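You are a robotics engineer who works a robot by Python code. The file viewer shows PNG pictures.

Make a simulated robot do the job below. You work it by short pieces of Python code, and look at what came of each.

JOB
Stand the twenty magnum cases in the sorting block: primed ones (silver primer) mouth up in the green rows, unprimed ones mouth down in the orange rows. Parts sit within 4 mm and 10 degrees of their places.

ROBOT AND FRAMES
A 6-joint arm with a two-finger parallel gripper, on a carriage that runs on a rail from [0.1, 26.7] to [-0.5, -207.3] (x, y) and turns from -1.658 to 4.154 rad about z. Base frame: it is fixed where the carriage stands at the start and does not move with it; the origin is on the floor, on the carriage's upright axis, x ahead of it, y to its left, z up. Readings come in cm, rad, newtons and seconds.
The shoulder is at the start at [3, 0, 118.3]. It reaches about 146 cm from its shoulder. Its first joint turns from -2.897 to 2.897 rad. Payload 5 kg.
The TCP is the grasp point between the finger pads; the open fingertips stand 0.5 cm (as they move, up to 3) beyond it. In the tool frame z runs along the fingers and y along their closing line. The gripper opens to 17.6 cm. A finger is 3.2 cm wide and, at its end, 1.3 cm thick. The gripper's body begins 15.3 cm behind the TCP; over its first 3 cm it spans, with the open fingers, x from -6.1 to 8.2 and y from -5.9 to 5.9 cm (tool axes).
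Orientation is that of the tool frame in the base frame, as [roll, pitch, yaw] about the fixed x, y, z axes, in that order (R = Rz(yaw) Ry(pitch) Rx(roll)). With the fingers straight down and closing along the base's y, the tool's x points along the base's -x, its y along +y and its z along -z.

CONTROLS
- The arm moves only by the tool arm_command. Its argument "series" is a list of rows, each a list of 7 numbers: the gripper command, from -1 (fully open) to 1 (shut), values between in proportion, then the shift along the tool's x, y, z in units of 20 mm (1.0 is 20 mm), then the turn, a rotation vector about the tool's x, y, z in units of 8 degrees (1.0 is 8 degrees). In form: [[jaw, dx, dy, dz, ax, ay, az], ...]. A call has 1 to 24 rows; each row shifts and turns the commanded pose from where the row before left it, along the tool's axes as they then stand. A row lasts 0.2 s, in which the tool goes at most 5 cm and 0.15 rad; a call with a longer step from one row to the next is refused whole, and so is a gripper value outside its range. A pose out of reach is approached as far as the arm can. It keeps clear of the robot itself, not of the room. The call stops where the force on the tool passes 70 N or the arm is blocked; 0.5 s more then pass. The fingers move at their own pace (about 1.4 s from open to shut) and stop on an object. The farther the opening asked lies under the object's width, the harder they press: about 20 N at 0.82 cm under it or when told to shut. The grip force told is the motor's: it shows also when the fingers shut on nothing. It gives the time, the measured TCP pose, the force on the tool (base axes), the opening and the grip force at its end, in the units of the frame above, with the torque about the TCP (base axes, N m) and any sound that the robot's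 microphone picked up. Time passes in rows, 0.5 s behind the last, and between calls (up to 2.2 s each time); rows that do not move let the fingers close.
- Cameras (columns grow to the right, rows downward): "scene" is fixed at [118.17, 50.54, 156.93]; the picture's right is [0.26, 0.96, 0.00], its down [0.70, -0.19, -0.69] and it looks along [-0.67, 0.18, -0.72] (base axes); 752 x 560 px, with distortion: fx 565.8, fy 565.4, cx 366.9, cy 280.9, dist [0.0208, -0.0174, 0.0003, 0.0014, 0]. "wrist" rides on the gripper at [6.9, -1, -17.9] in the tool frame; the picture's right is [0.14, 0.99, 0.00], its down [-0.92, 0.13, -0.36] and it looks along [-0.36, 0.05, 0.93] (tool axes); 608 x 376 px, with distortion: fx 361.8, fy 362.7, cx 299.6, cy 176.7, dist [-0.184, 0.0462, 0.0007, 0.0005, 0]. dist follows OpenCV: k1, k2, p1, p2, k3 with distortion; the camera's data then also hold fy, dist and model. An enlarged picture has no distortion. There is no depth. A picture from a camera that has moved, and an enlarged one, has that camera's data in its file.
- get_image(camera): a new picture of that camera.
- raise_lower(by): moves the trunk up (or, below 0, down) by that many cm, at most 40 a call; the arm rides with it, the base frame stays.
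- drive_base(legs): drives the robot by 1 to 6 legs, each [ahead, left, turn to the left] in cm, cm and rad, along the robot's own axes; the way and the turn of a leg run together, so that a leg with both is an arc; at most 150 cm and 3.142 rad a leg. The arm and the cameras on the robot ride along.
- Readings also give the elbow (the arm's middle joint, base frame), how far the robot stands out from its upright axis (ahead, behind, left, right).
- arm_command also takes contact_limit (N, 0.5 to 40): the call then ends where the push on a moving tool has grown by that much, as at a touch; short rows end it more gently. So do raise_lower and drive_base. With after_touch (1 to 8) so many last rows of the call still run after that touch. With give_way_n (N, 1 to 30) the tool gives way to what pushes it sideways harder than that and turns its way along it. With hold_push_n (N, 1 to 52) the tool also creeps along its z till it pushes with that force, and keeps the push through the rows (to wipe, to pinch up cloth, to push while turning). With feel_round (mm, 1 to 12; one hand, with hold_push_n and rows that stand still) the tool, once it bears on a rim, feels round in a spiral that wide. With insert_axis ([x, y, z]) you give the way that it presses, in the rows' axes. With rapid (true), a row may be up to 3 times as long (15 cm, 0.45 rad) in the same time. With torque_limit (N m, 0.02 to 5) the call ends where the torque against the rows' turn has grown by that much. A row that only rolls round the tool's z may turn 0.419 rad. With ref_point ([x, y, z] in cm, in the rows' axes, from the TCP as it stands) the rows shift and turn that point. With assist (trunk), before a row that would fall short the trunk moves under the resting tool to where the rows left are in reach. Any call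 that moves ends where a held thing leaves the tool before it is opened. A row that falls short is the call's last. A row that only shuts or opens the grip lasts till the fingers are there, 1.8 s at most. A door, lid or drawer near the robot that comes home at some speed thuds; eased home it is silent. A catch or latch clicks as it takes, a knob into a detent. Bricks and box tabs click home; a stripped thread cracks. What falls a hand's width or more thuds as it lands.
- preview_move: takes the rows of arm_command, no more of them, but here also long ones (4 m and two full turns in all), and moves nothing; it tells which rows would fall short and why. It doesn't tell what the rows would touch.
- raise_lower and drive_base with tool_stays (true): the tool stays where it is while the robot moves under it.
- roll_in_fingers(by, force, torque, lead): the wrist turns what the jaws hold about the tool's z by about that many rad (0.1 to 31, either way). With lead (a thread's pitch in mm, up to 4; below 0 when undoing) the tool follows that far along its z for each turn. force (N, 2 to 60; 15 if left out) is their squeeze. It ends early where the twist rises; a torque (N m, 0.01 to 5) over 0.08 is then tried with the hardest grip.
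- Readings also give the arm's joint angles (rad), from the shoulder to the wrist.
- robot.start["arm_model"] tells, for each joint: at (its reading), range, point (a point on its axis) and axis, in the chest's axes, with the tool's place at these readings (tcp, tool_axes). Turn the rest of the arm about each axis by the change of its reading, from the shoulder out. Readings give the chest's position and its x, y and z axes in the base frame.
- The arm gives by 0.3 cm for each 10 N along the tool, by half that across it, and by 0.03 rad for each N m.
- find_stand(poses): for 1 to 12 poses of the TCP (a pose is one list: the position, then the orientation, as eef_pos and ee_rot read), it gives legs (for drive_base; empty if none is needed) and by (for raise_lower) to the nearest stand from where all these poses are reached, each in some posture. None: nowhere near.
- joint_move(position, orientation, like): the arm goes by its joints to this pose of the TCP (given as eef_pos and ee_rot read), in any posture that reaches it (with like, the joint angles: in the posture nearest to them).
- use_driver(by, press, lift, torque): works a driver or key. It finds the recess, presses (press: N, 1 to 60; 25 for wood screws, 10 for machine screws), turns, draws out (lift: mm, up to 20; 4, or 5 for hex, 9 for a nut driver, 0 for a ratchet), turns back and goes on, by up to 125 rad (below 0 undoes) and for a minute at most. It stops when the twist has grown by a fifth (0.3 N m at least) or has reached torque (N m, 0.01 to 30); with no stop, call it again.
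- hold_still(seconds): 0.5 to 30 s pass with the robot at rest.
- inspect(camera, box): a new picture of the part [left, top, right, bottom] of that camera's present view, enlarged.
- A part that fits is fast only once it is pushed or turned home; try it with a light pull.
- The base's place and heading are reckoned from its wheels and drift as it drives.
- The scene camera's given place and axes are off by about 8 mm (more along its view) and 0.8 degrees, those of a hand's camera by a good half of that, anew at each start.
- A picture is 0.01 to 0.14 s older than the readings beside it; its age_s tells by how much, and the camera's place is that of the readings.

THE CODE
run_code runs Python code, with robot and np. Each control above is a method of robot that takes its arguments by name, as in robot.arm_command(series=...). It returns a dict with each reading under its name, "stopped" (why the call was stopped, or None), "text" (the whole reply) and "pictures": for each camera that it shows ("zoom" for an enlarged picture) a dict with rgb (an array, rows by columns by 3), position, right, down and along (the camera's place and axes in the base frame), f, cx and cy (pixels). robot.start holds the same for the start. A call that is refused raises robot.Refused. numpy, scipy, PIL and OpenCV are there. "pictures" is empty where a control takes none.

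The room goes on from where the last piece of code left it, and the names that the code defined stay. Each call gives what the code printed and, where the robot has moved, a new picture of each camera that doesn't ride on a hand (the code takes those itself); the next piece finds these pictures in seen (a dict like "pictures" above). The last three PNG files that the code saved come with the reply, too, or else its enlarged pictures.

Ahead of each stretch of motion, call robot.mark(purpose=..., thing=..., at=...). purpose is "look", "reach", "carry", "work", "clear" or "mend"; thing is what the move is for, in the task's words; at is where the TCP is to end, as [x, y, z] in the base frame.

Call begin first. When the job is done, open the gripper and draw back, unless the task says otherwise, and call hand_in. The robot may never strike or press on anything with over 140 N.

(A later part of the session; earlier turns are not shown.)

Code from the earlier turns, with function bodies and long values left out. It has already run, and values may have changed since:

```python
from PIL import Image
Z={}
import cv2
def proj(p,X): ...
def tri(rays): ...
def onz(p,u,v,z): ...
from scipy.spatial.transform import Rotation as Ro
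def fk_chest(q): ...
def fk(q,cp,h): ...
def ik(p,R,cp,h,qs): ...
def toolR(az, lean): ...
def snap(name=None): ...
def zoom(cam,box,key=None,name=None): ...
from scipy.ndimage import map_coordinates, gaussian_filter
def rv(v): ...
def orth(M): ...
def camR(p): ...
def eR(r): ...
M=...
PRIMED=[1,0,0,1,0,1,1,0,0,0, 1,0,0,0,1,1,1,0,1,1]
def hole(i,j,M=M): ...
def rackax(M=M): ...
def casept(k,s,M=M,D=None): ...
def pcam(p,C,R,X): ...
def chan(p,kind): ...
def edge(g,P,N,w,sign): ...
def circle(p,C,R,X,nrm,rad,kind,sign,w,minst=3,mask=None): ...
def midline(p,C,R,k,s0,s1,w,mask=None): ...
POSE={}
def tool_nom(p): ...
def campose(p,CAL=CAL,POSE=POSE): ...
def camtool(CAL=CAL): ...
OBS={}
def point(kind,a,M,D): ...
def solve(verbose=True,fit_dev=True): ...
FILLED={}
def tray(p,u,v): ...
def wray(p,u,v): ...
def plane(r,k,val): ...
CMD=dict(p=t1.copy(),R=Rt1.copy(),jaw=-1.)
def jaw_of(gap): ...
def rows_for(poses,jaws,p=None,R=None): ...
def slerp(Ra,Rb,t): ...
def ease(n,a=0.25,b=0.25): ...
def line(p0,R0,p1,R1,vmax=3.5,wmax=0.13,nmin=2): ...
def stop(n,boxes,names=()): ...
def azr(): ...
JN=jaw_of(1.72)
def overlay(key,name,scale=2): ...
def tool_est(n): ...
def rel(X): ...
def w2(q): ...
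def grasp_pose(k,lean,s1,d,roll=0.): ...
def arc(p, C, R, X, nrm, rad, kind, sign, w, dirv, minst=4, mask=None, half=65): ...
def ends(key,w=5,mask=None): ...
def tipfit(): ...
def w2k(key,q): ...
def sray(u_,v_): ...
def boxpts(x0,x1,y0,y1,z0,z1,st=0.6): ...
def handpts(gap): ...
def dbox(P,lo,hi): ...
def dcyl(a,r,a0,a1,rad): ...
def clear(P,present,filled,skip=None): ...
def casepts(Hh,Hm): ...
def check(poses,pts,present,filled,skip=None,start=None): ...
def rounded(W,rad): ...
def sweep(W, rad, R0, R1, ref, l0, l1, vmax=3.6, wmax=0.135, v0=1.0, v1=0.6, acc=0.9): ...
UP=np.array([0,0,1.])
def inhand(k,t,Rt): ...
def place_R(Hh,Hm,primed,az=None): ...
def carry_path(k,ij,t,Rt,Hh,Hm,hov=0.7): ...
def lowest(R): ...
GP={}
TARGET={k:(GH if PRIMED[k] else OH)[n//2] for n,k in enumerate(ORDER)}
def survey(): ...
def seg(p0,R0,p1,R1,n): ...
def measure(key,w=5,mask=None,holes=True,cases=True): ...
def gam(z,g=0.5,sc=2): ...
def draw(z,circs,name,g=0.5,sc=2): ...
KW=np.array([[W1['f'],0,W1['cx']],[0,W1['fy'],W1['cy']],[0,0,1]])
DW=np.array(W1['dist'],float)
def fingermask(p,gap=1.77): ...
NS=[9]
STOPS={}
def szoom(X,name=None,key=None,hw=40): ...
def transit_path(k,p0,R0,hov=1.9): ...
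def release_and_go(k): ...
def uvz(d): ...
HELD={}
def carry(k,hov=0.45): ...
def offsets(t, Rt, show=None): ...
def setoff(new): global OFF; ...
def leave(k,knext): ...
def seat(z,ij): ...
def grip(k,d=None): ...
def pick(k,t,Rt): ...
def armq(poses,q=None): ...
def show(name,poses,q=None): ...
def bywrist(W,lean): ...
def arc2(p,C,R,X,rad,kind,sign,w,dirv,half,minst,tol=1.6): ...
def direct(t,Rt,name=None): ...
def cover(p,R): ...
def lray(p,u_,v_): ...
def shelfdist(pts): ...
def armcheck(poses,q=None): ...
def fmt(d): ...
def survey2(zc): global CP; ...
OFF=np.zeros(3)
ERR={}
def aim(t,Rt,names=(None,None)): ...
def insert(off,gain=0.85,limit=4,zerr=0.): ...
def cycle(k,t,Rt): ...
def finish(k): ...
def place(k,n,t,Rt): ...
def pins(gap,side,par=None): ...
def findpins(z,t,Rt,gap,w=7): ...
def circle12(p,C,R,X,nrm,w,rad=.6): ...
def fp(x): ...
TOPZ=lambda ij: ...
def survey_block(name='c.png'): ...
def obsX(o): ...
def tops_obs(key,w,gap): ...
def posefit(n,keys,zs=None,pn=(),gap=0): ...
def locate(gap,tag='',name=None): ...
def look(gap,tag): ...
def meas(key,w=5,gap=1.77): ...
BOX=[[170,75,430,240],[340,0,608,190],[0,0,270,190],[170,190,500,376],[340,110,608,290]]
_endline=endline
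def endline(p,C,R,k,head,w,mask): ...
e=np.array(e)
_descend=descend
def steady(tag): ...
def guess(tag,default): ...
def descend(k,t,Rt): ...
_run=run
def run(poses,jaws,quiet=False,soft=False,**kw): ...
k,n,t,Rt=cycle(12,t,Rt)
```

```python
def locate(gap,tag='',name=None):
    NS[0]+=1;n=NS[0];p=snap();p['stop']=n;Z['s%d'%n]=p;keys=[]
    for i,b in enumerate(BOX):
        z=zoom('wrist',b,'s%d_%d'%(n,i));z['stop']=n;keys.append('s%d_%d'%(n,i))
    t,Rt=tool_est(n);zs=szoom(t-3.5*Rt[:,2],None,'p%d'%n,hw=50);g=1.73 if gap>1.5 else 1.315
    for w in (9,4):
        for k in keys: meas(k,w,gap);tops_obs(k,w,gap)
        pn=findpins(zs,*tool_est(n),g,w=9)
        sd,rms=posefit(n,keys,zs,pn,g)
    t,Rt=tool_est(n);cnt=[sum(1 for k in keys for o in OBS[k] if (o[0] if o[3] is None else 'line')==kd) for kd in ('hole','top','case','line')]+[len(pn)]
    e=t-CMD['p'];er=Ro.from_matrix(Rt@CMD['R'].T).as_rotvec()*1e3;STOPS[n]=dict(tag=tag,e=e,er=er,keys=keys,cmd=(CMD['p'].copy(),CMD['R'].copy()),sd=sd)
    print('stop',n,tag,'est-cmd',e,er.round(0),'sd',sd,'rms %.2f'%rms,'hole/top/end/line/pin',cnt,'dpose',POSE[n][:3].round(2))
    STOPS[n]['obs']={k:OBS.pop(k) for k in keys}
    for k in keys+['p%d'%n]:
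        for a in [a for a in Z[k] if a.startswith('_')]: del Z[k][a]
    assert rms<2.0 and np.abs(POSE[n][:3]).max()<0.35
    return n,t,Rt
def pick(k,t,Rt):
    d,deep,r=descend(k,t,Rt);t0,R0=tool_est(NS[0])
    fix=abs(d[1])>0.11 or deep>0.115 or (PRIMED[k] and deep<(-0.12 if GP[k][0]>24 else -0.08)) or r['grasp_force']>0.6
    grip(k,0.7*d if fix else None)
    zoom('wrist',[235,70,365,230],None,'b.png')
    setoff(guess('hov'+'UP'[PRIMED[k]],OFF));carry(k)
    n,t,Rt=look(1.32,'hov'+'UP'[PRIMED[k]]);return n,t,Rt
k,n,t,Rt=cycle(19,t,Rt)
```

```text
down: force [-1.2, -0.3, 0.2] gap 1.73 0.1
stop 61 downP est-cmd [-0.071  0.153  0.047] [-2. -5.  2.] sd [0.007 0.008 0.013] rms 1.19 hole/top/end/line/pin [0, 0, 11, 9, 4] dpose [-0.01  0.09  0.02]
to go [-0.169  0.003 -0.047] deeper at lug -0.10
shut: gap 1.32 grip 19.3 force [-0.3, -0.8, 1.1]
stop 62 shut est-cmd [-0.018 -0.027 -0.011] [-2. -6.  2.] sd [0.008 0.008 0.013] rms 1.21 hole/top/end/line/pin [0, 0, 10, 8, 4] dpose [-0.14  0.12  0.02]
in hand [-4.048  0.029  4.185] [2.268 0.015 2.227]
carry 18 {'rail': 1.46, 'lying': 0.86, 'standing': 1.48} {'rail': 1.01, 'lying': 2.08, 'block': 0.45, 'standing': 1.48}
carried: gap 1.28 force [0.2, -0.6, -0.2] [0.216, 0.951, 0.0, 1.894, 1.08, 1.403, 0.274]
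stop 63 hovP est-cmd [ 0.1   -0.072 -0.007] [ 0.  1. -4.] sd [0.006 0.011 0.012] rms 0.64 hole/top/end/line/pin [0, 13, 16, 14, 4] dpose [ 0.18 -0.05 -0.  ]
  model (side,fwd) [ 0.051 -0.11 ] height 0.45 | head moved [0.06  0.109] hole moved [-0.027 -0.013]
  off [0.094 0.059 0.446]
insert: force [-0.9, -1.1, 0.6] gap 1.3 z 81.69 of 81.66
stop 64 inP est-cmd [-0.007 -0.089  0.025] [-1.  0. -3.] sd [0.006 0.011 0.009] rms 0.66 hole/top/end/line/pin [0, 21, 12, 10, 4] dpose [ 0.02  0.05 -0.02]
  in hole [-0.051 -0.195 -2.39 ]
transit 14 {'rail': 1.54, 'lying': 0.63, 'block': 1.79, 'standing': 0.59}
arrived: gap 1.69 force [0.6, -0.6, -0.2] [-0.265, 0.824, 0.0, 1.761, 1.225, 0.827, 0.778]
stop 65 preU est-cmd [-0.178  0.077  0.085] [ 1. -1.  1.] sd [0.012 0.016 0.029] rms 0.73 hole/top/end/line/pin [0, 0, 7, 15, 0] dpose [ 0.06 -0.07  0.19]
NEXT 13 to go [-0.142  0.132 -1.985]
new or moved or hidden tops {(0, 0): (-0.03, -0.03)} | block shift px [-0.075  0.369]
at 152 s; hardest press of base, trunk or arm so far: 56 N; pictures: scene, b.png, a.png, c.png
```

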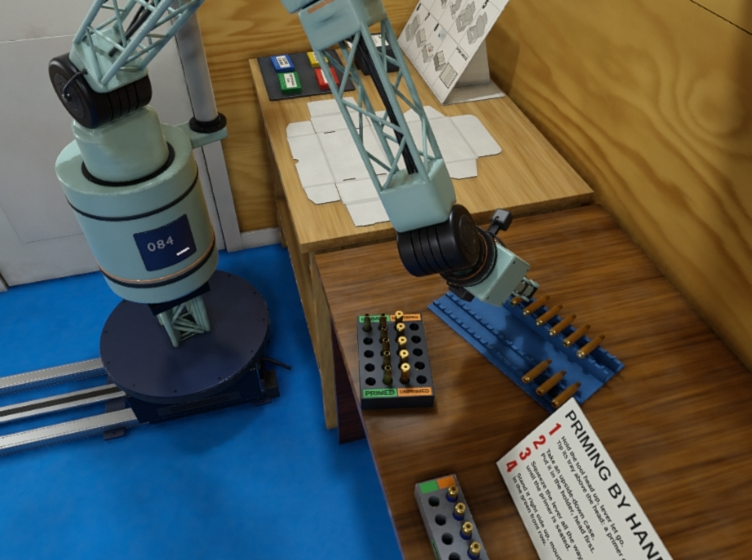

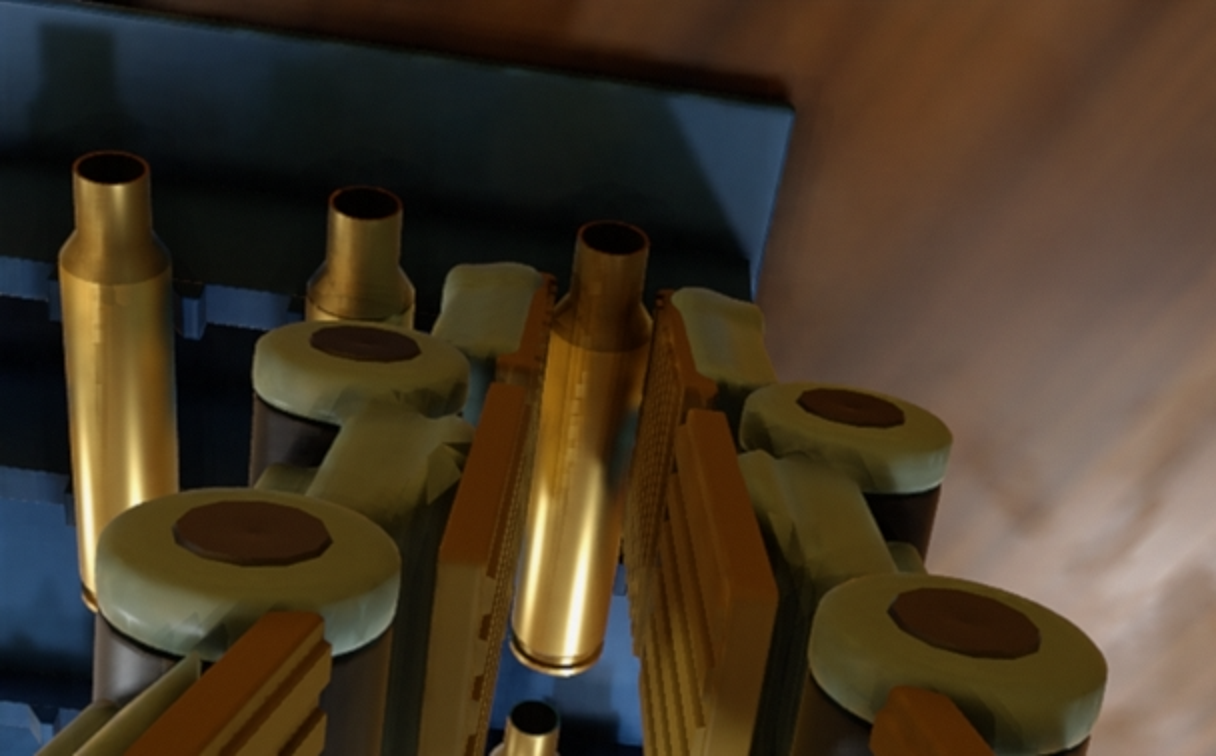

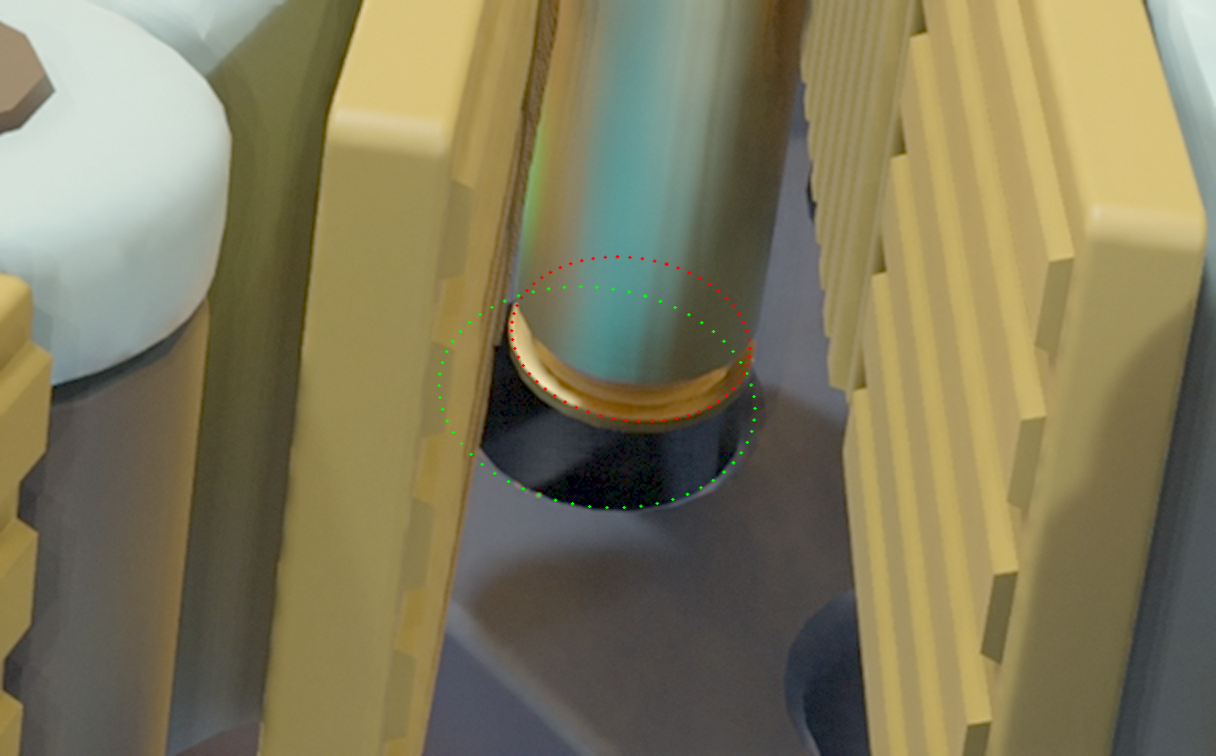

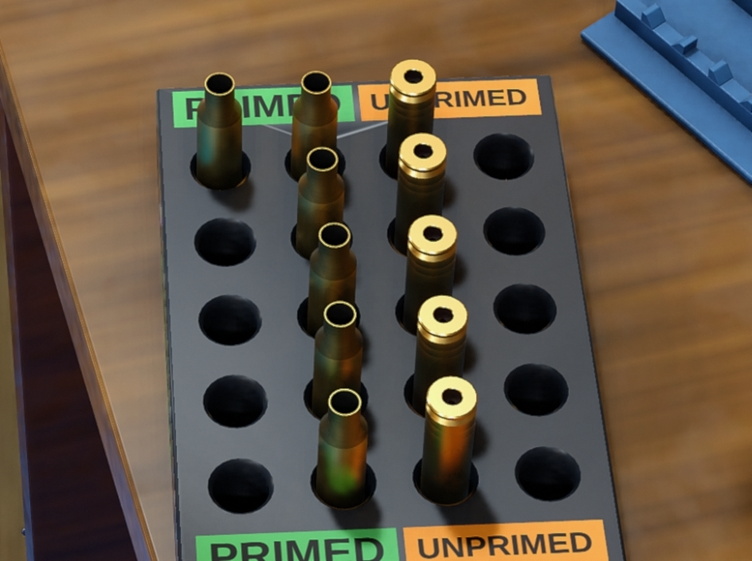

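```python
def direct(t,Rt,name=None):
    k=HELD['k'];X=hole(*TARGET[k]);bot=t+Rt@HELD['Hh'];p=Z['s%d'%NS[0]];C,R=campose(p)
    q=cv2.projectPoints((bot-C)[None]@R,np.zeros(3),np.zeros(3),KW,DW)[0][0,0]
    z=zoom('wrist',[int(q[0]-50),int(q[1]-28),int(q[0]+50),int(q[1]+34)]);z['stop']=NS[0]
    a=gaussian_filter(z['rgb'].astype(float),(1,1,0));z['_warm']=np.clip((a[...,0]-a[...,2])/(a[...,0]+a[...,2]+15),-.15,.25)*150+np.log(a[...,0]+6)*15
    q=pcam(z,C,R,np.array([bot,bot-UP]));dv=(q[1]-q[0])/np.linalg.norm(q[1]-q[0])
    ob=arc2(z,C,R,bot,.672,'warm',-1,13,dv,78,3);ax=np.c_[Rt[:,1],np.cross(UP,Rt[:,1])]
    mv=np.zeros(2) if ob is None else (plane(wray(z,*ob),2,bot[2])-bot)@ax;b=bot+ax@np.clip(mv,[-.14,-.07],[.14,.07])
    if name: draw(z,[(X,UP,.895,(0,255,0)),(b,UP,.67,(255,0,0))],name,0.5)
    print('  model (side,fwd)',(bot-X)@ax,'height %.2f'%(bot-X)[2],'| head moved',None if ob is None else mv)
    return b-X,None
k,n,t,Rt=cycle(13,t,Rt)
```

```text
down: force [-0.7, -0.6, 0.5] gap 1.69 0.2
stop 66 downU est-cmd [ 0.019 -0.049  0.004] [-1. -1.  2.] sd [0.01  0.016 0.028] rms 0.51 hole/top/end/line/pin [0, 0, 7, 13, 0] dpose [-0.   -0.04  0.09]
to go [ 0.053  0.002 -0.004] deeper at lug 0.05
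shut: gap 1.29 grip 19.5 force [0.0, 0.7, 0.2]
stop 67 shut est-cmd [ 0.035 -0.034 -0.04 ] [-1. -1.  2.] sd [0.019 0.029 0.047] rms 0.46 hole/top/end/line/pin [0, 0, 5, 11, 0] dpose [ 0.01 -0.03  0.07]
in hand [-2.429 -0.019  1.019] [ 2.256 -0.017  5.686]
carry 18 {'rail': 1.08, 'lying': 0.52, 'block': 2.87, 'standing': 1.39} {'rail': 1.0, 'lying': 1.93, 'block': 0.46, 'standing': 1.48}
carried: gap 1.29 force [-0.2, 0.0, 0.4] [-0.548, 0.869, 0.0, 1.597, -0.826, 1.152, 2.442]
stop 68 hovU est-cmd [ 0.009  0.036 -0.017] [ 0. -4.  3.] sd [0.007 0.01  0.01 ] rms 0.56 hole/top/end/line/pin [5, 10, 0, 0, 4] dpose [-0.05  0.1  -0.01]
  top-hole [0.011 0.04  7.052] low-hole [0.04  0.041 0.439] | scene [0.017 0.028 0.   ] wrist top [0.027 0.01  0.019] wrist low None
  off [0.043 0.055 0.439]
insert: force [-1.1, 0.5, 0.0] gap 1.29 z 82.54 of 82.46
stop 69 inU est-cmd [-0.081 -0.035  0.099] [-3. -4.  3.] sd [0.005 0.011 0.01 ] rms 0.61 hole/top/end/line/pin [4, 8, 0, 0, 4] dpose [0.   0.03 0.02]
  in hole [-0.069 -0.099 -2.006]
transit 13 {'wall': 2.56, 'rail': 1.78, 'lying': 0.7, 'block': 1.77, 'standing': 0.38}
arrived: gap 1.72 force [0.4, 1.2, 0.5] [-0.696, 1.033, 0.0, 1.072, -0.398, 1.365, 2.356]
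stop 70 preP est-cmd [ 0.148 -0.117  0.159] [-6. -2.  4.] sd [0.008 0.007 0.012] rms 1.05 hole/top/end/line/pin [0, 4, 16, 14, 4] dpose [-0.08  0.    0.03]
NEXT 14 to go [ 0.166 -0.088 -2.059]
new or moved or hidden tops {(4, 3): (-0.06, -0.07)} | block shift px [-0.106  0.384]
at 165 s; hardest press of base, trunk or arm so far: 56 N; pictures: scene, a.png, b.png, c.png
```

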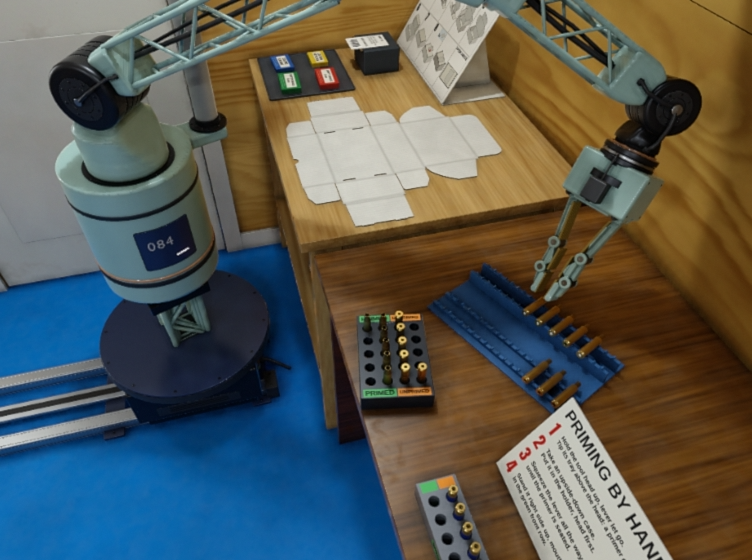

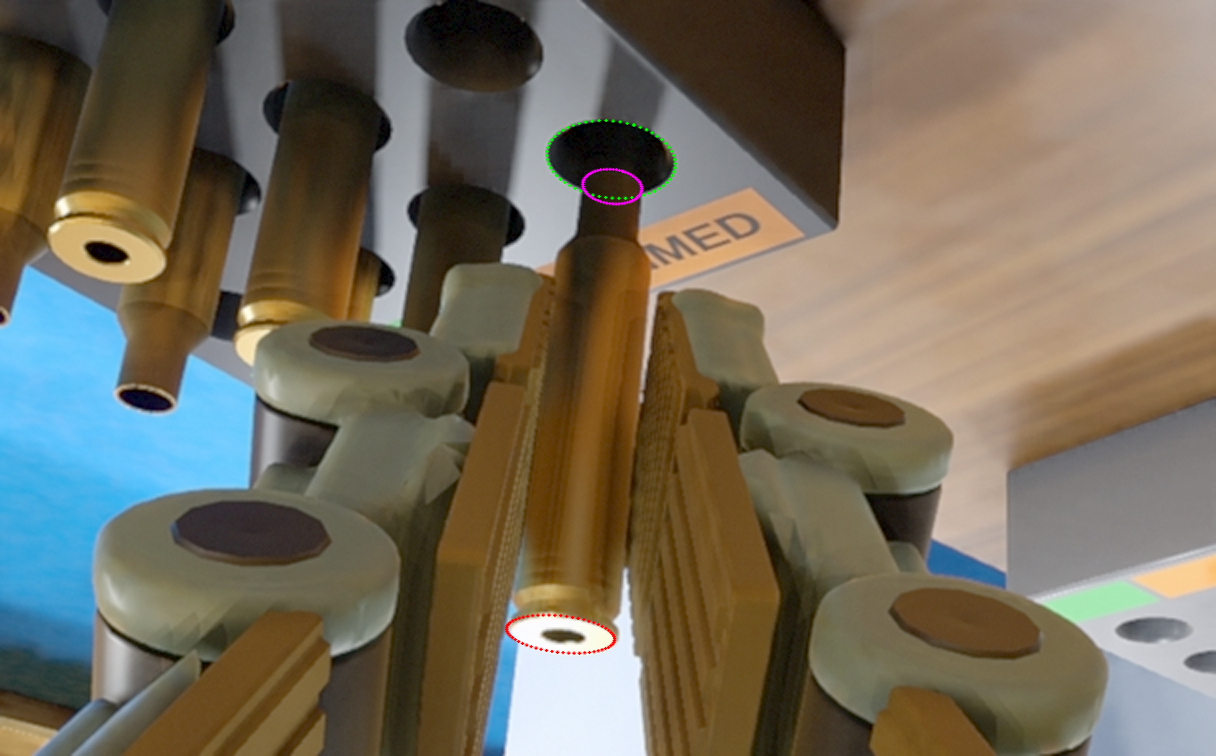

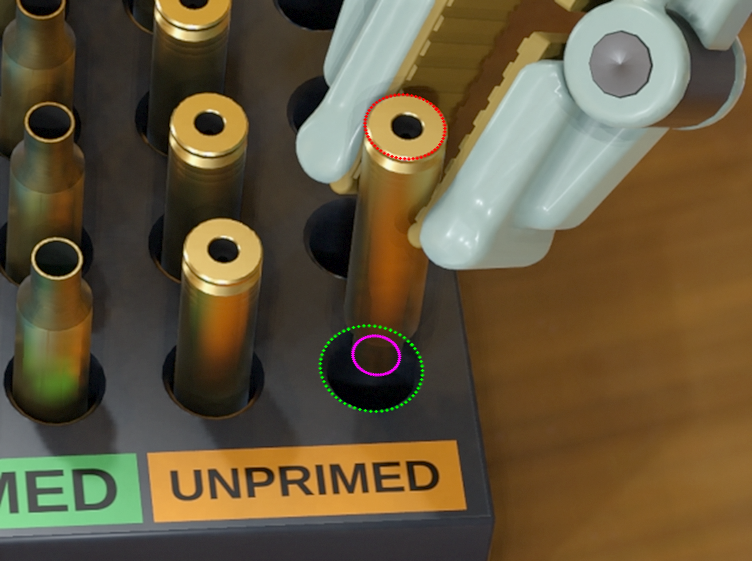

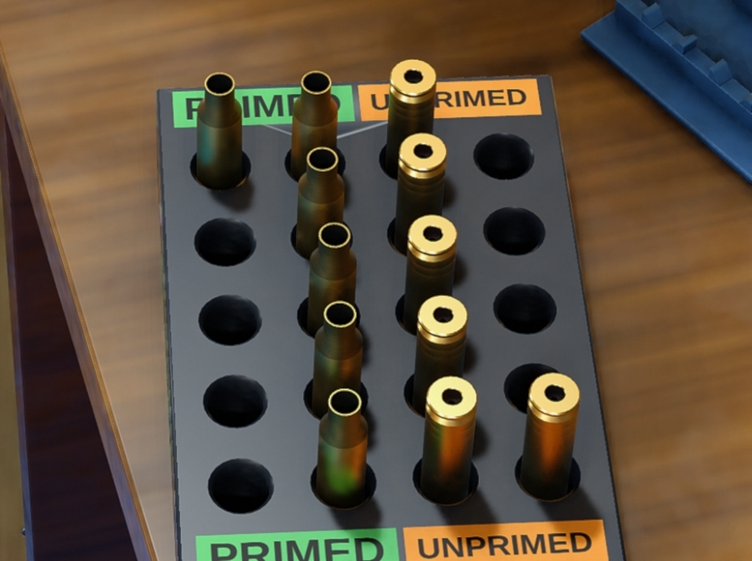

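```python
_check=check
def check(*a,**k):
    c=_check(*a,**k);assert c.get('card',9)>1.2 and c.get('grey',9)>2 and c.get('wall',9)>0.8,c;return c
k,n,t,Rt=cycle(14,t,Rt)
```

```text
down: force [0.6, 0.2, 0.3] gap 1.72 0.1
stop 71 downP est-cmd [-0.091 -0.061 -0.045] [-7. -1.  3.] sd [0.009 0.008 0.011] rms 1.11 hole/top/end/line/pin [1, 0, 15, 8, 4] dpose [0.03 0.09 0.09]
to go [0.019 0.108 0.045] deeper at lug 0.06
shut: gap 1.31 grip 19.6 force [0.9, 0.0, -0.2]
stop 72 shut est-cmd [-0.082 -0.055  0.007] [-7. -2.  3.] sd [0.009 0.008 0.012] rms 1.07 hole/top/end/line/pin [1, 0, 14, 8, 4] dpose [0.04 0.09 0.13]
in hand [-3.793  0.087  5.057] [2.025 0.103 1.914]
carry 18 {'wall': 2.5, 'rail': 1.34, 'lying': 0.61, 'standing': 1.66} {'rail': 0.91, 'lying': 1.91, 'block': 0.45, 'standing': 1.48}
carried: gap 1.31 force [-0.5, -0.4, -0.4] [0.197, 0.867, 0.0, 1.869, 1.009, 1.265, 0.387]
stop 73 hovP est-cmd [ 0.036 -0.063  0.008] [-1. -3. -1.] sd [0.008 0.012 0.015] rms 0.66 hole/top/end/line/pin [0, 12, 10, 15, 4] dpose [ 0.04 -0.15  0.06]
  model (side,fwd) [ 0.009 -0.085] height 0.45 | head moved [ 0.075 -0.01 ]
  off [ 0.121 -0.034  0.453]
insert: force [-1.1, -0.7, 0.8] gap 1.31 z 82.04 of 82.06
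stop 74 inP est-cmd [ 0.002 -0.019  0.056] [-1.  0.  0.] sd [0.006 0.011 0.011] rms 0.68 hole/top/end/line/pin [2, 25, 10, 7, 4] dpose [ 0.04  0.01 -0.01]
  in hole [-0.105 -0.021 -2.591]
transit 14 {'plate': 2.68, 'rail': 1.5, 'lying': 0.65, 'block': 1.78, 'standing': 0.58}
arrived: gap 1.72 force [-0.1, -0.4, 0.6] [-0.15, 0.935, 0.0, 1.461, 0.934, 0.922, 1.009]
stop 75 preU est-cmd [ 0.131 -0.147  0.024] [ 0. -2.  0.] sd [0.015 0.018 0.033] rms 0.58 hole/top/end/line/pin [0, 0, 5, 12, 0] dpose [-0.11 -0.02  0.06]
NEXT 7 to go [ 0.188 -0.061 -1.924]
new or moved or hidden tops {(1, 0): (-0.03, 0.0)} | block shift px [-0.211  0.463]
at 177 s; hardest press of base, trunk or arm so far: 56 N; pictures: scene, b.png, a.png, c.png
```

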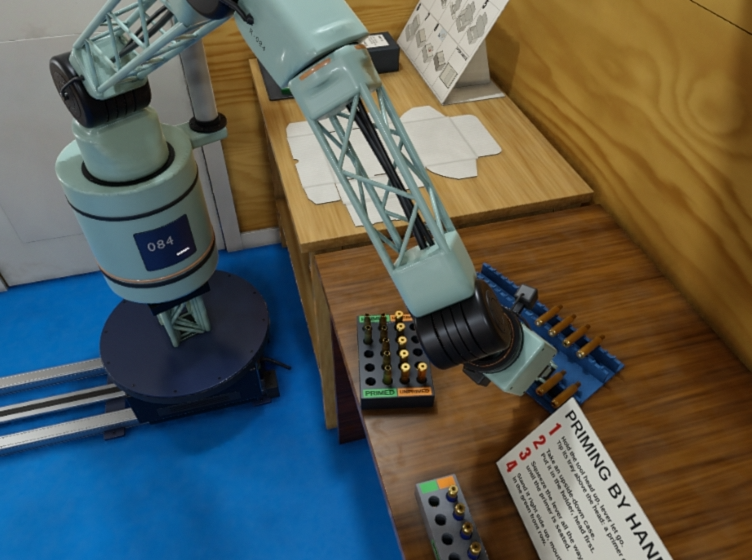

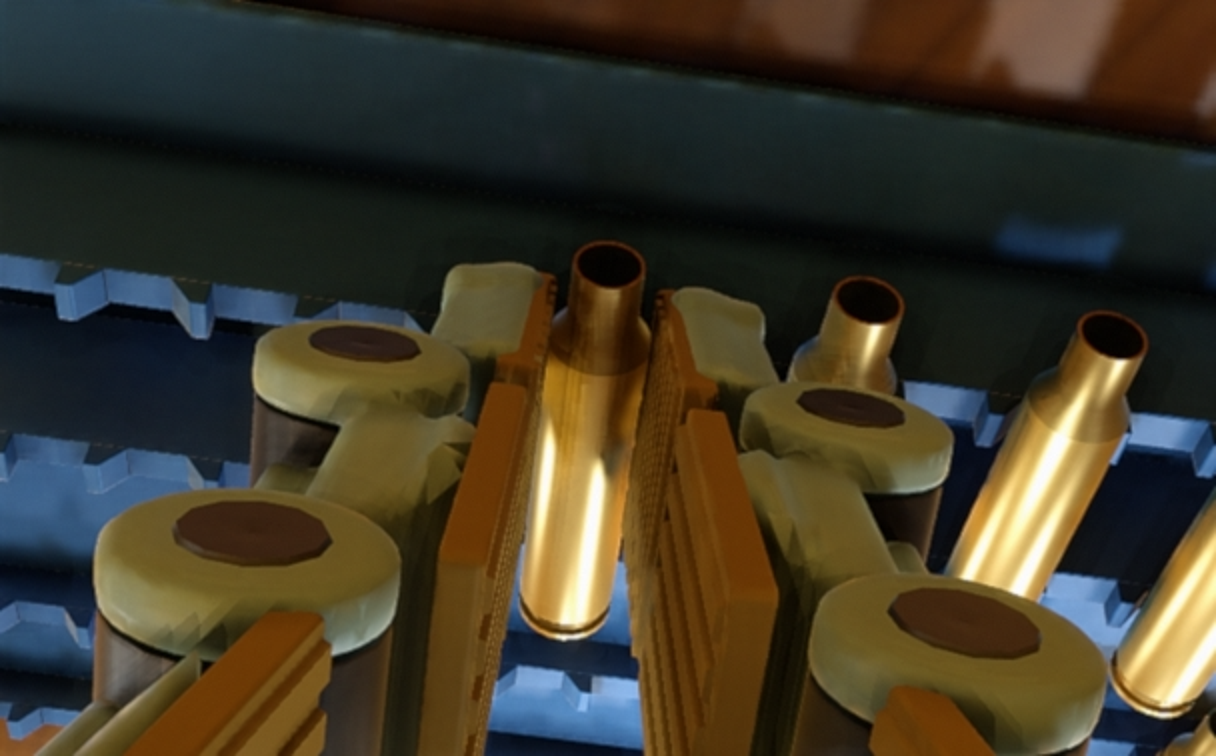

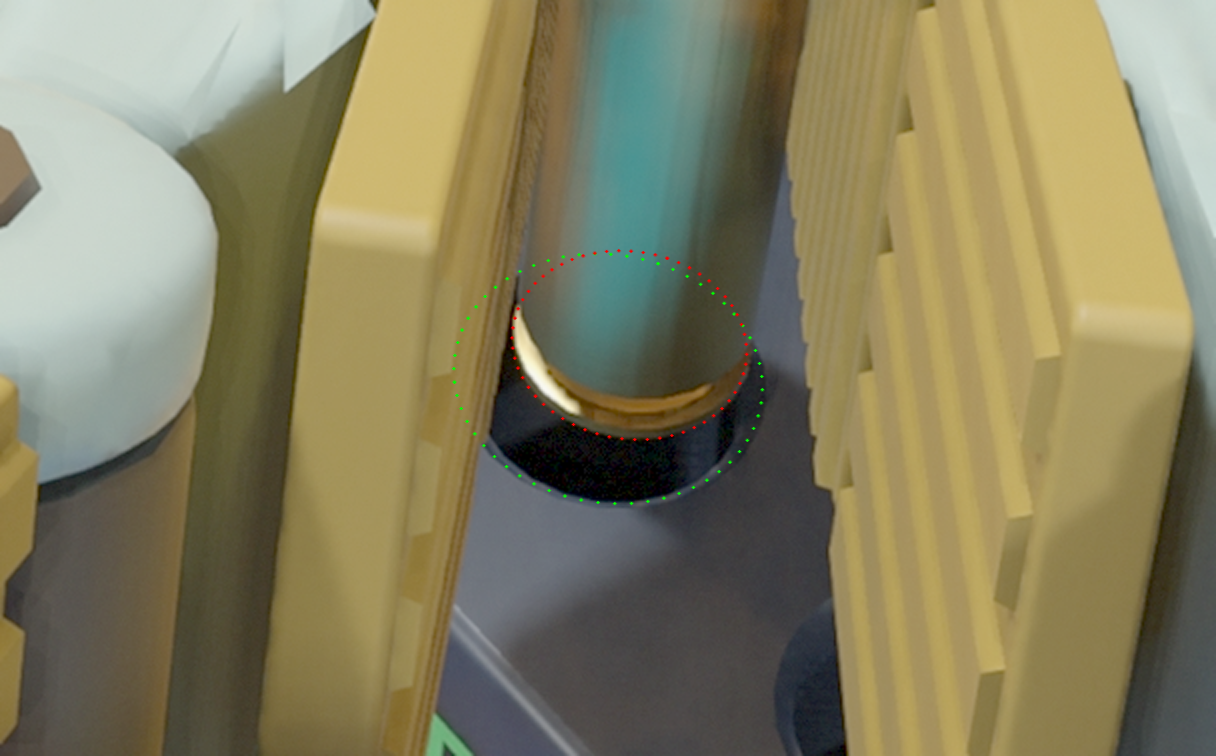

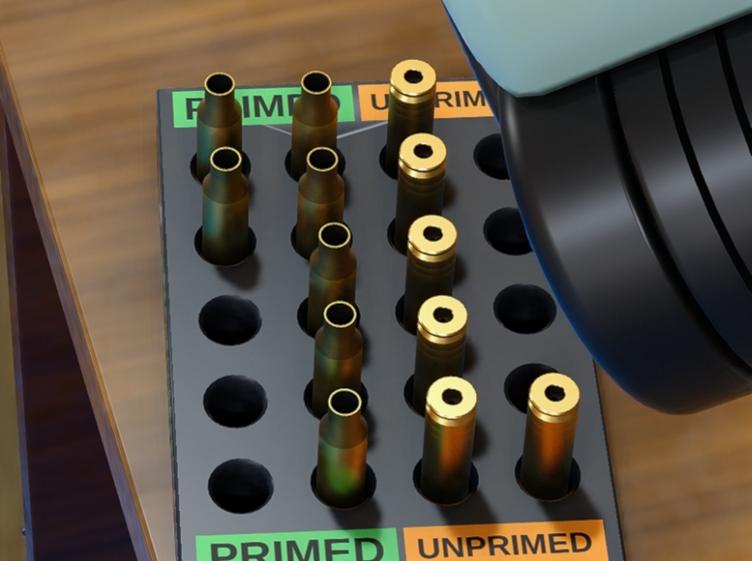

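```python
p=Z['s%d'%n];C,R=campose(p);im=cv2.resize(p['rgb'],None,fx=2,fy=2,interpolation=cv2.INTER_CUBIC)
K=np.array([85.4,79.6,75.7])+np.outer(np.linspace(0,1,12),[0,8.57,15.05]);K=np.vstack([K,[[85.4,91.3,75.5]]]);c=(K-C)@R
for q,cc in zip(cv2.projectPoints(c,np.zeros(3),np.zeros(3),KW,DW)[0][:,0],c):
    if np.hypot(*cc[:2])<1.4*cc[2]: cv2.circle(im,(int(q[0]*2),int(q[1]*2)),3,(255,0,0),-1)
Image.fromarray(im).save('a.png')
p=Z['s73'];C,R=campose(p);im=cv2.resize(p['rgb'],None,fx=2,fy=2,interpolation=cv2.INTER_CUBIC);c=(K-C)@R
for q,cc in zip(cv2.projectPoints(c,np.zeros(3),np.zeros(3),KW,DW)[0][:,0],c):
    if np.hypot(*cc[:2])<1.4*cc[2]: cv2.circle(im,(int(q[0]*2),int(q[1]*2)),3,(255,0,0),-1)
Image.fromarray(im).save('b.png')
pres=[False]*20;pres[9]=True
for lean,s1,roll in ((-28,1.8,0),(-24,1.75,0),(-30,1.85,8),(-30,1.85,-8),(-32,1.95,-10),(-30,1.95,-12),(-35,2.05,-14)):
    tg,Rg=grasp_pose(9,lean,s1,0.66,roll);Hh,Hm=inhand(9,tg,Rg);R1=place_R(Hh,Hm,False);pf=hole(0,3)-R1@Hm;pf[2]=M['bz']+0.3-lowest(R1)
    print(lean,s1,roll,_check([(tg,Rg),(tg+2*UP,Rg),(tg+5*UP,Rg)],handpts(1.75),pres,FILLED,9),_check([(tg,Rg)],handpts(1.3),pres,FILLED,9),'insert %.2f'%(M['bz']-(pf+R1@Hm)[2]),_check([(pf,R1)],handpts(2.3),[False]*20,{}))
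```

```text
-28 1.8 0 {'table': 1.4, 'plate': 0.84, 'rail': 0.16, 'card': 0.5} {'table': 1.4, 'plate': 0.84, 'rail': 0.16, 'card': 0.47} insert 1.68 {'rail': 2.1, 'block': 0.3}
-24 1.75 0 {'table': 1.4, 'plate': 0.84, 'rail': 0.16, 'card': 1.4} {'table': 1.4, 'plate': 0.84, 'rail': 0.16, 'card': 1.39} insert 1.63 {'rail': 1.03, 'block': 0.3}
-30 1.85 8 {'table': 1.1, 'plate': 0.54, 'rail': 0.06, 'card': -0.11} {'table': 1.13, 'plate': 0.58, 'rail': 0.05, 'card': -0.09} insert 1.68 {'rail': 2.72, 'block': 0.3}
-30 1.85 -8 {'table': 1.1, 'plate': 0.54, 'rail': 0.03, 'card': 1.48} {'table': 1.13, 'plate': 0.58, 'rail': 0.05, 'card': 1.56} insert 1.68 {'rail': 2.7, 'block': 0.3}
-32 1.95 -10 {'table': 1.03, 'plate': 0.47, 'rail': 0.1, 'card': 1.79} {'table': 1.07, 'plate': 0.51, 'rail': 0.1, 'card': 1.87} insert 1.64 {'block': 0.3}
-30 1.95 -12 {'table': 0.96, 'plate': 0.4, 'rail': 0.11, 'card': 2.42} {'table': 1.01, 'plate': 0.45, 'rail': 0.13, 'card': 2.5} insert 1.58 {'rail': 2.69, 'block': 0.3}
-35 2.05 -14 {'table': 0.89, 'plate': 0.33, 'rail': -0.0, 'card': 2.43} {'table': 0.95, 'plate': 0.39, 'rail': 0.03, 'card': 2.53} insert 1.63 {'block': 0.3}
at 177 s; hardest press of base, trunk or arm so far: 56 N; pictures: a.png, b.png
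```

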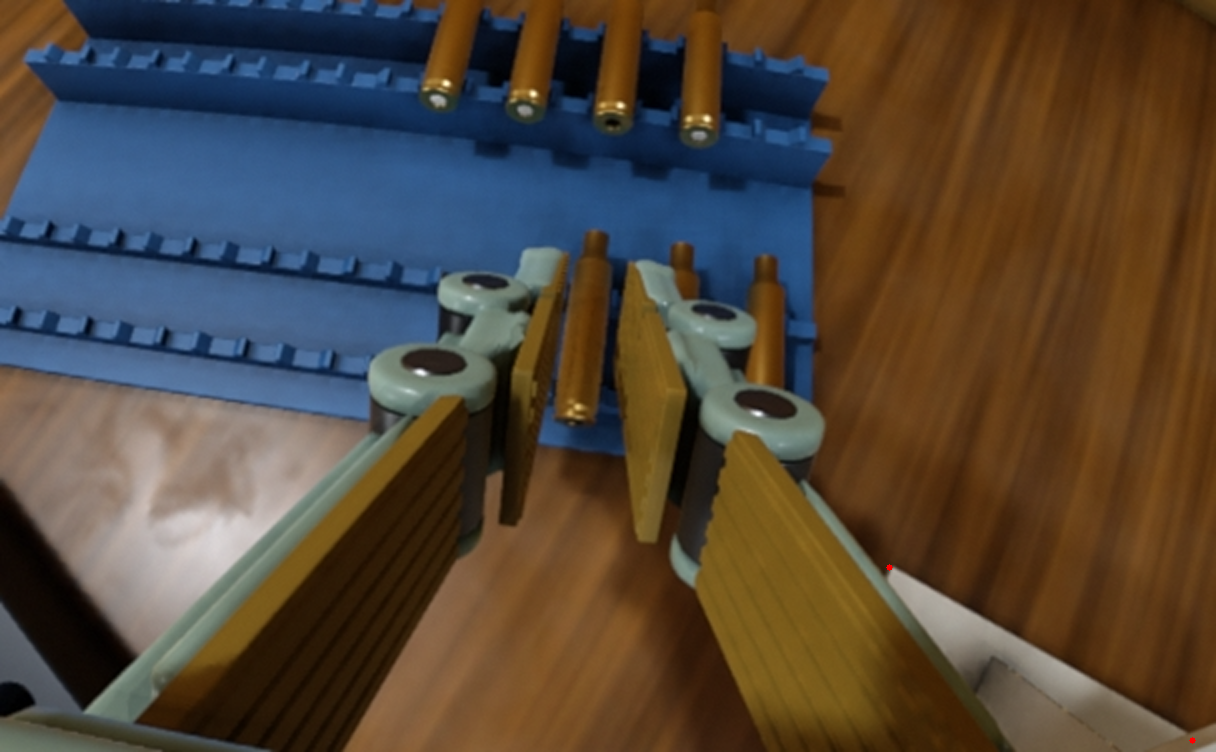

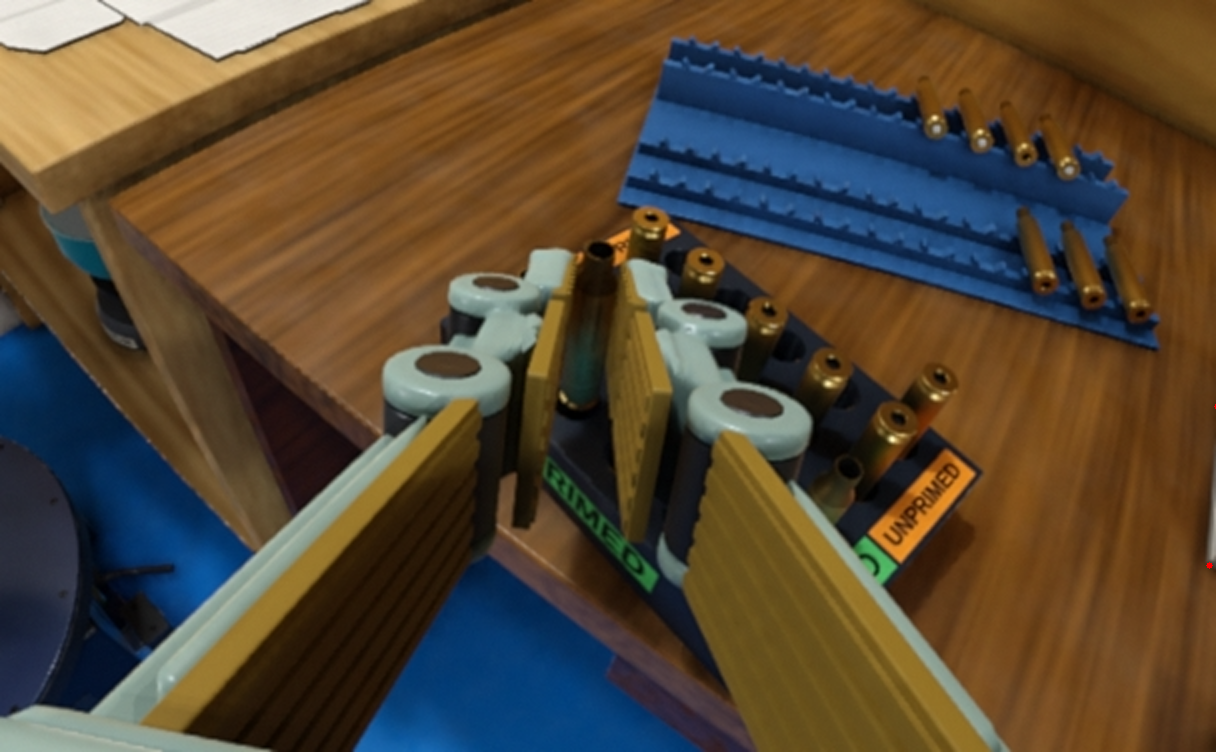

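```python
k,n,t,Rt=cycle(7,t,Rt)
```

```text
down: force [0.1, -0.6, -0.5] gap 1.72 0.0
stop 76 downU est-cmd [ 0.017 -0.117  0.152] [-0. -3. -1.] sd [0.011 0.015 0.026] rms 0.44 hole/top/end/line/pin [0, 0, 5, 15, 0] dpose [-0.1  -0.17  0.02]
to go [ 0.114  0.032 -0.152] deeper at lug -0.01
shut: gap 1.32 grip 18.8 force [0.1, -0.5, 0.5]
stop 77 shut est-cmd [ 0.02  -0.115  0.109] [-1. -3. -1.] sd [0.02  0.02  0.034] rms 0.47 hole/top/end/line/pin [0, 0, 3, 11, 0] dpose [-0.11 -0.18  0.  ]
in hand [-2.573  0.04   1.308] [ 2.501 -0.027  5.548]
carry 17 {'table': 2.8, 'plate': 2.24, 'rail': 1.12, 'lying': 0.67, 'block': 2.83, 'standing': 1.42} {'table': 2.74, 'plate': 2.18, 'rail': 0.93, 'lying': 2.02, 'block': 0.46, 'standing': 1.48}
carried: gap 1.32 force [1.1, 0.5, -0.5] [-0.6, 0.895, 0.0, 1.597, -0.853, 1.234, 2.506]
stop 78 hovU est-cmd [0.202 0.12  0.145] [-5. -3. -2.] sd [0.007 0.01  0.01 ] rms 0.54 hole/top/end/line/pin [4, 9, 0, 0, 4] dpose [-0.06  0.01 -0.1 ]
  top-hole [0.193 0.122 7.222] low-hole [0.216 0.091 0.61 ] | scene [-0.012  0.034  0.   ] wrist top None wrist low None
  off [0.205 0.115 0.61 ]
insert: force [1.0, 0.4, -0.2] gap 1.32 z 82.18 of 82.36
stop 79 inU est-cmd [ 0.021 -0.11  -0.102] [-4. -2. -2.] sd [0.007 0.012 0.01 ] rms 0.73 hole/top/end/line/pin [3, 6, 0, 0, 4] dpose [ 0.01 -0.    0.01]
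  in hole [-0.077 -0.174 -2.166]
transit 13 {'wall': 1.95, 'rail': 1.79, 'lying': 0.72, 'block': 1.68, 'standing': 0.35}
arrived: gap 1.73 force [0.0, 0.8, -0.3] [-0.675, 1.068, 0.0, 0.991, -0.394, 1.391, 2.32]
stop 80 preP est-cmd [-0.018 -0.281 -0.074] [-10.  -4.   5.] sd [0.008 0.007 0.013] rms 0.99 hole/top/end/line/pin [0, 3, 12, 10, 4] dpose [-0.04  0.01  0.13]
NEXT 15 to go [ 0.25   0.13  -1.826]
new or moved or hidden tops {(3, 3): (-0.05, 0.0)} | block shift px [-0.214  0.426]
at 189 s; hardest press of base, trunk or arm so far: 56 N; pictures: scene, a.png, b.png, c.png
```

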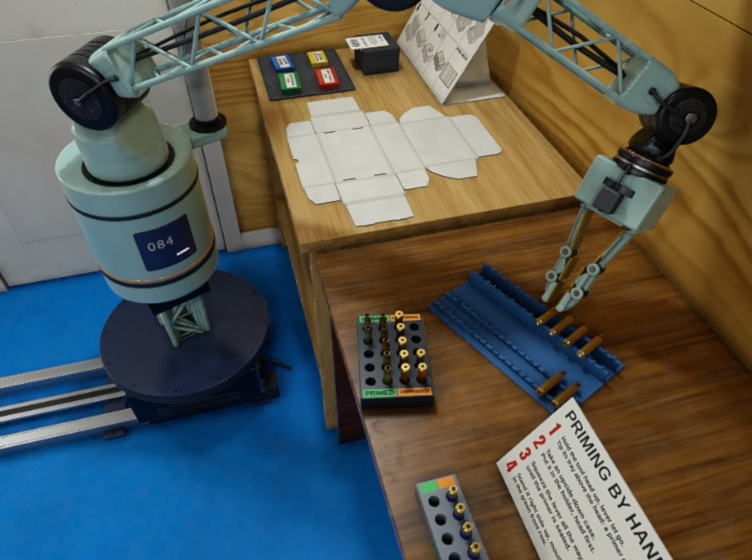

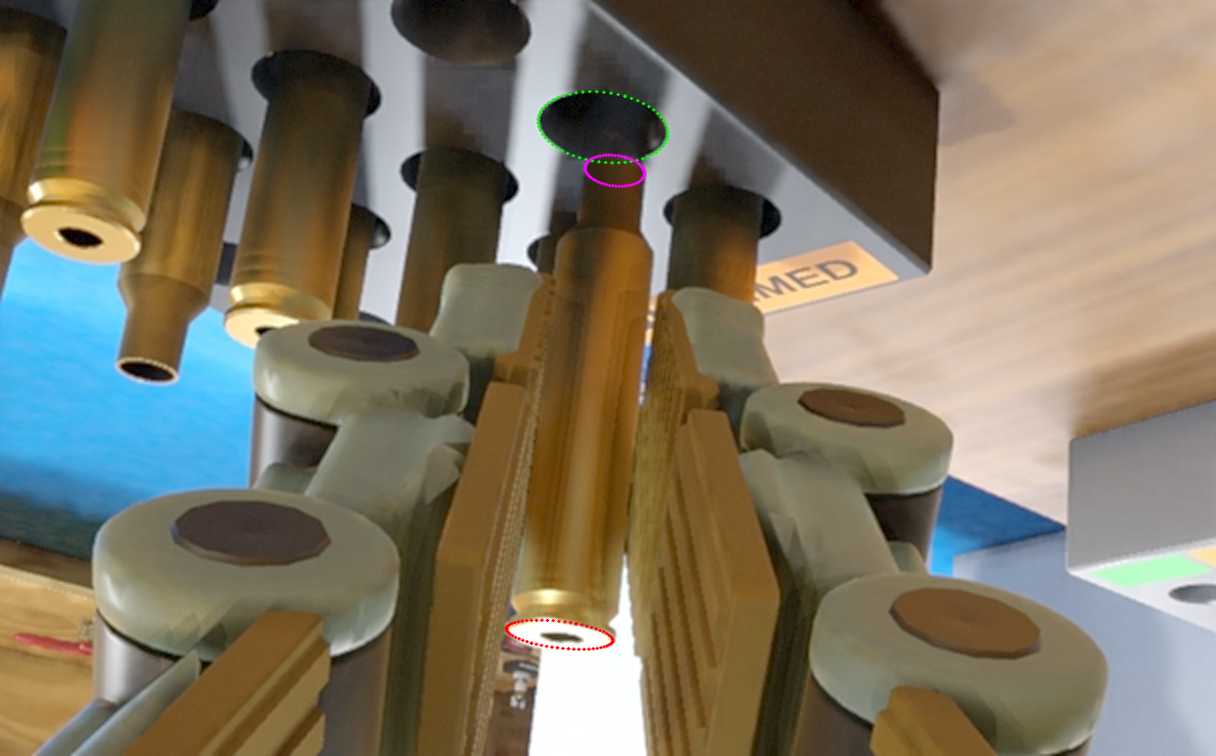

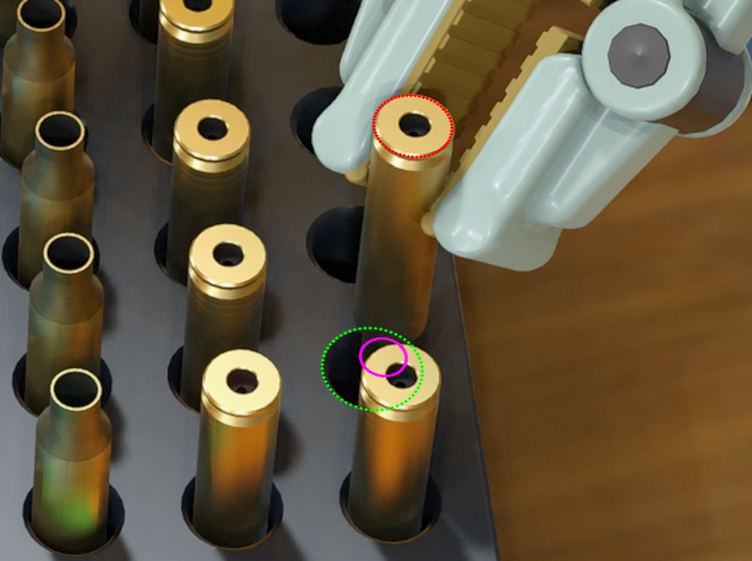

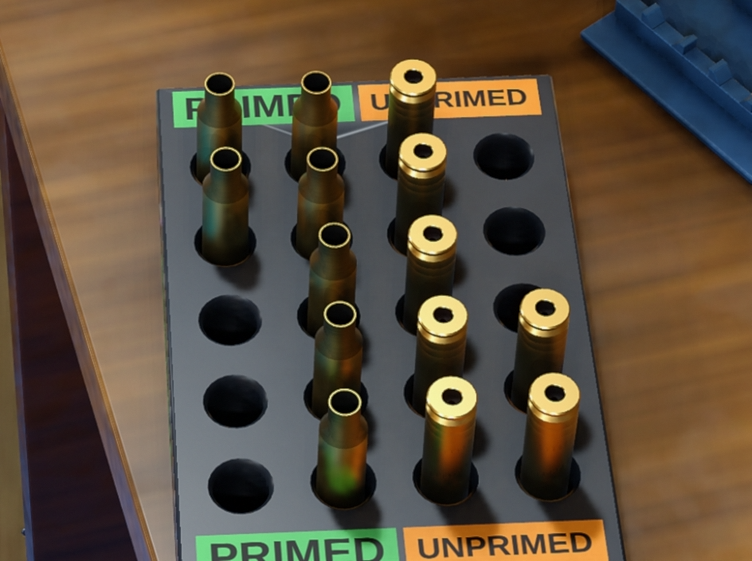

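```python
def place(k,n,t,Rt):
    tag='UP'[PRIMED[k]];off=aim(t,Rt,('a.png','b.png'));print('  off',off)
    assert np.linalg.norm(off[:2])<0.45 and 0.1<off[2]<0.9
    def relax(n): return np.clip((0.6 if PRIMED[k] else 0.8)*(steady('in'+tag)-STOPS[n]['E']),-.18,.18)
    dr=relax(n)
    if PRIMED[k] and (np.linalg.norm((off+dr)[:2])>0.22 or np.linalg.norm(dr[:2])>0.16):
        p1=CMD['p']-np.r_[(off+dr)[:2],0]-max(off[2]-0.3,0)*UP;run([(p1,CMD['R'])]*2,1.,quiet=True)
        n,t,Rt=look(1.32,'hov2'+tag);off=aim(t,Rt,('a.png','b.png'));print('  off',off);dr=relax(n)*.7
    r=insert(off+np.r_[dr[:2],0],gain=1.,zerr=STOPS[n]['e'][2]+dr[2])
    if r['stopped']:
        n,t,Rt=locate(1.32,'touch');CMD['p'][2]=t[2];return False,(n,t,Rt)
    n,t,Rt=look(1.32,'in'+tag);X=hole(*TARGET[k]);bot=t+Rt@(HELD['Hh'] if PRIMED[k] else HELD['Hm'])-X;print('  in hole',bot)
    assert bot[2]<-1.4 and np.linalg.norm(bot[:2])<0.27 and 1.2<r['finger_gap']<1.42
    return True,(n,t,Rt)
k,n,t,Rt=cycle(15,t,Rt)
```

```text
down: force [-1.1, 0.5, -0.4] gap 1.73 0.0
stop 81 downP est-cmd [0.094 0.078 0.052] [-10.  -4.   5.] sd [0.009 0.008 0.012] rms 1.02 hole/top/end/line/pin [0, 0, 12, 5, 4] dpose [-0.05  0.07  0.09]
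to go [-0.034 -0.118 -0.052] deeper at lug -0.07
shut: gap 1.3 grip 19.4 force [0.7, 0.3, 0.5]
stop 82 shut est-cmd [-0.034  0.004 -0.055] [-8. -5. -4.] sd [0.008 0.008 0.012] rms 0.86 hole/top/end/line/pin [0, 1, 10, 4, 4] dpose [-0.07  0.07  0.02]
in hand [-3.867  0.08   4.95 ] [1.997 0.017 1.895]
carry 18 {'wall': 1.9, 'rail': 1.37, 'lying': 0.64, 'standing': 1.64} {'rail': 0.99, 'lying': 1.96, 'block': 0.45, 'standing': 1.48}
carried: gap 1.3 force [0.2, 0.2, -0.1] [0.213, 0.894, 0.0, 1.805, 0.988, 1.306, 0.421]
stop 83 hovP est-cmd [-0.076 -0.161 -0.056] [-4. -1. -1.] sd [0.009 0.011 0.013] rms 0.59 hole/top/end/line/pin [0, 20, 7, 11, 4] dpose [ 0.02 -0.06  0.05]
  model (side,fwd) [-0.157 -0.115] height 0.38 | head moved [ 0.053 -0.02 ]
  off [-0.014 -0.17   0.385]
insert: force [-0.3, 0.0, -0.3] gap 1.3 z 82.1 of 82.03
stop 84 inP est-cmd [-0.031 -0.163  0.059] [-6. -1.  0.] sd [0.007 0.011 0.011] rms 0.48 hole/top/end/line/pin [0, 26, 7, 3, 4] dpose [ 0.11 -0.03  0.08]
  in hole [-0.055 -0.126 -2.605]
transit 15 {'plate': 2.68, 'rail': 1.48, 'lying': 0.65, 'block': 1.74, 'standing': 0.62, 'card': 2.57}
arrived: gap 1.7 force [0.0, -0.9, -0.8] [-0.176, 0.958, 0.0, 1.354, 0.792, 0.923, 1.166]
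stop 85 preU est-cmd [ 0.035 -0.053  0.017] [-3. -0.  3.] sd [0.019 0.02  0.042] rms 0.41 hole/top/end/line/pin [0, 0, 2, 9, 0] dpose [ 0.01 -0.05 -0.  ]
NEXT 8 to go [ 0.063 -0.01  -1.917]
new or moved or hidden tops {(2, 0): (-0.01, -0.08)} | block shift px [-0.147  0.161]
at 202 s; hardest press of base, trunk or arm so far: 56 N; pictures: scene, b.png, a.png, c.png
```

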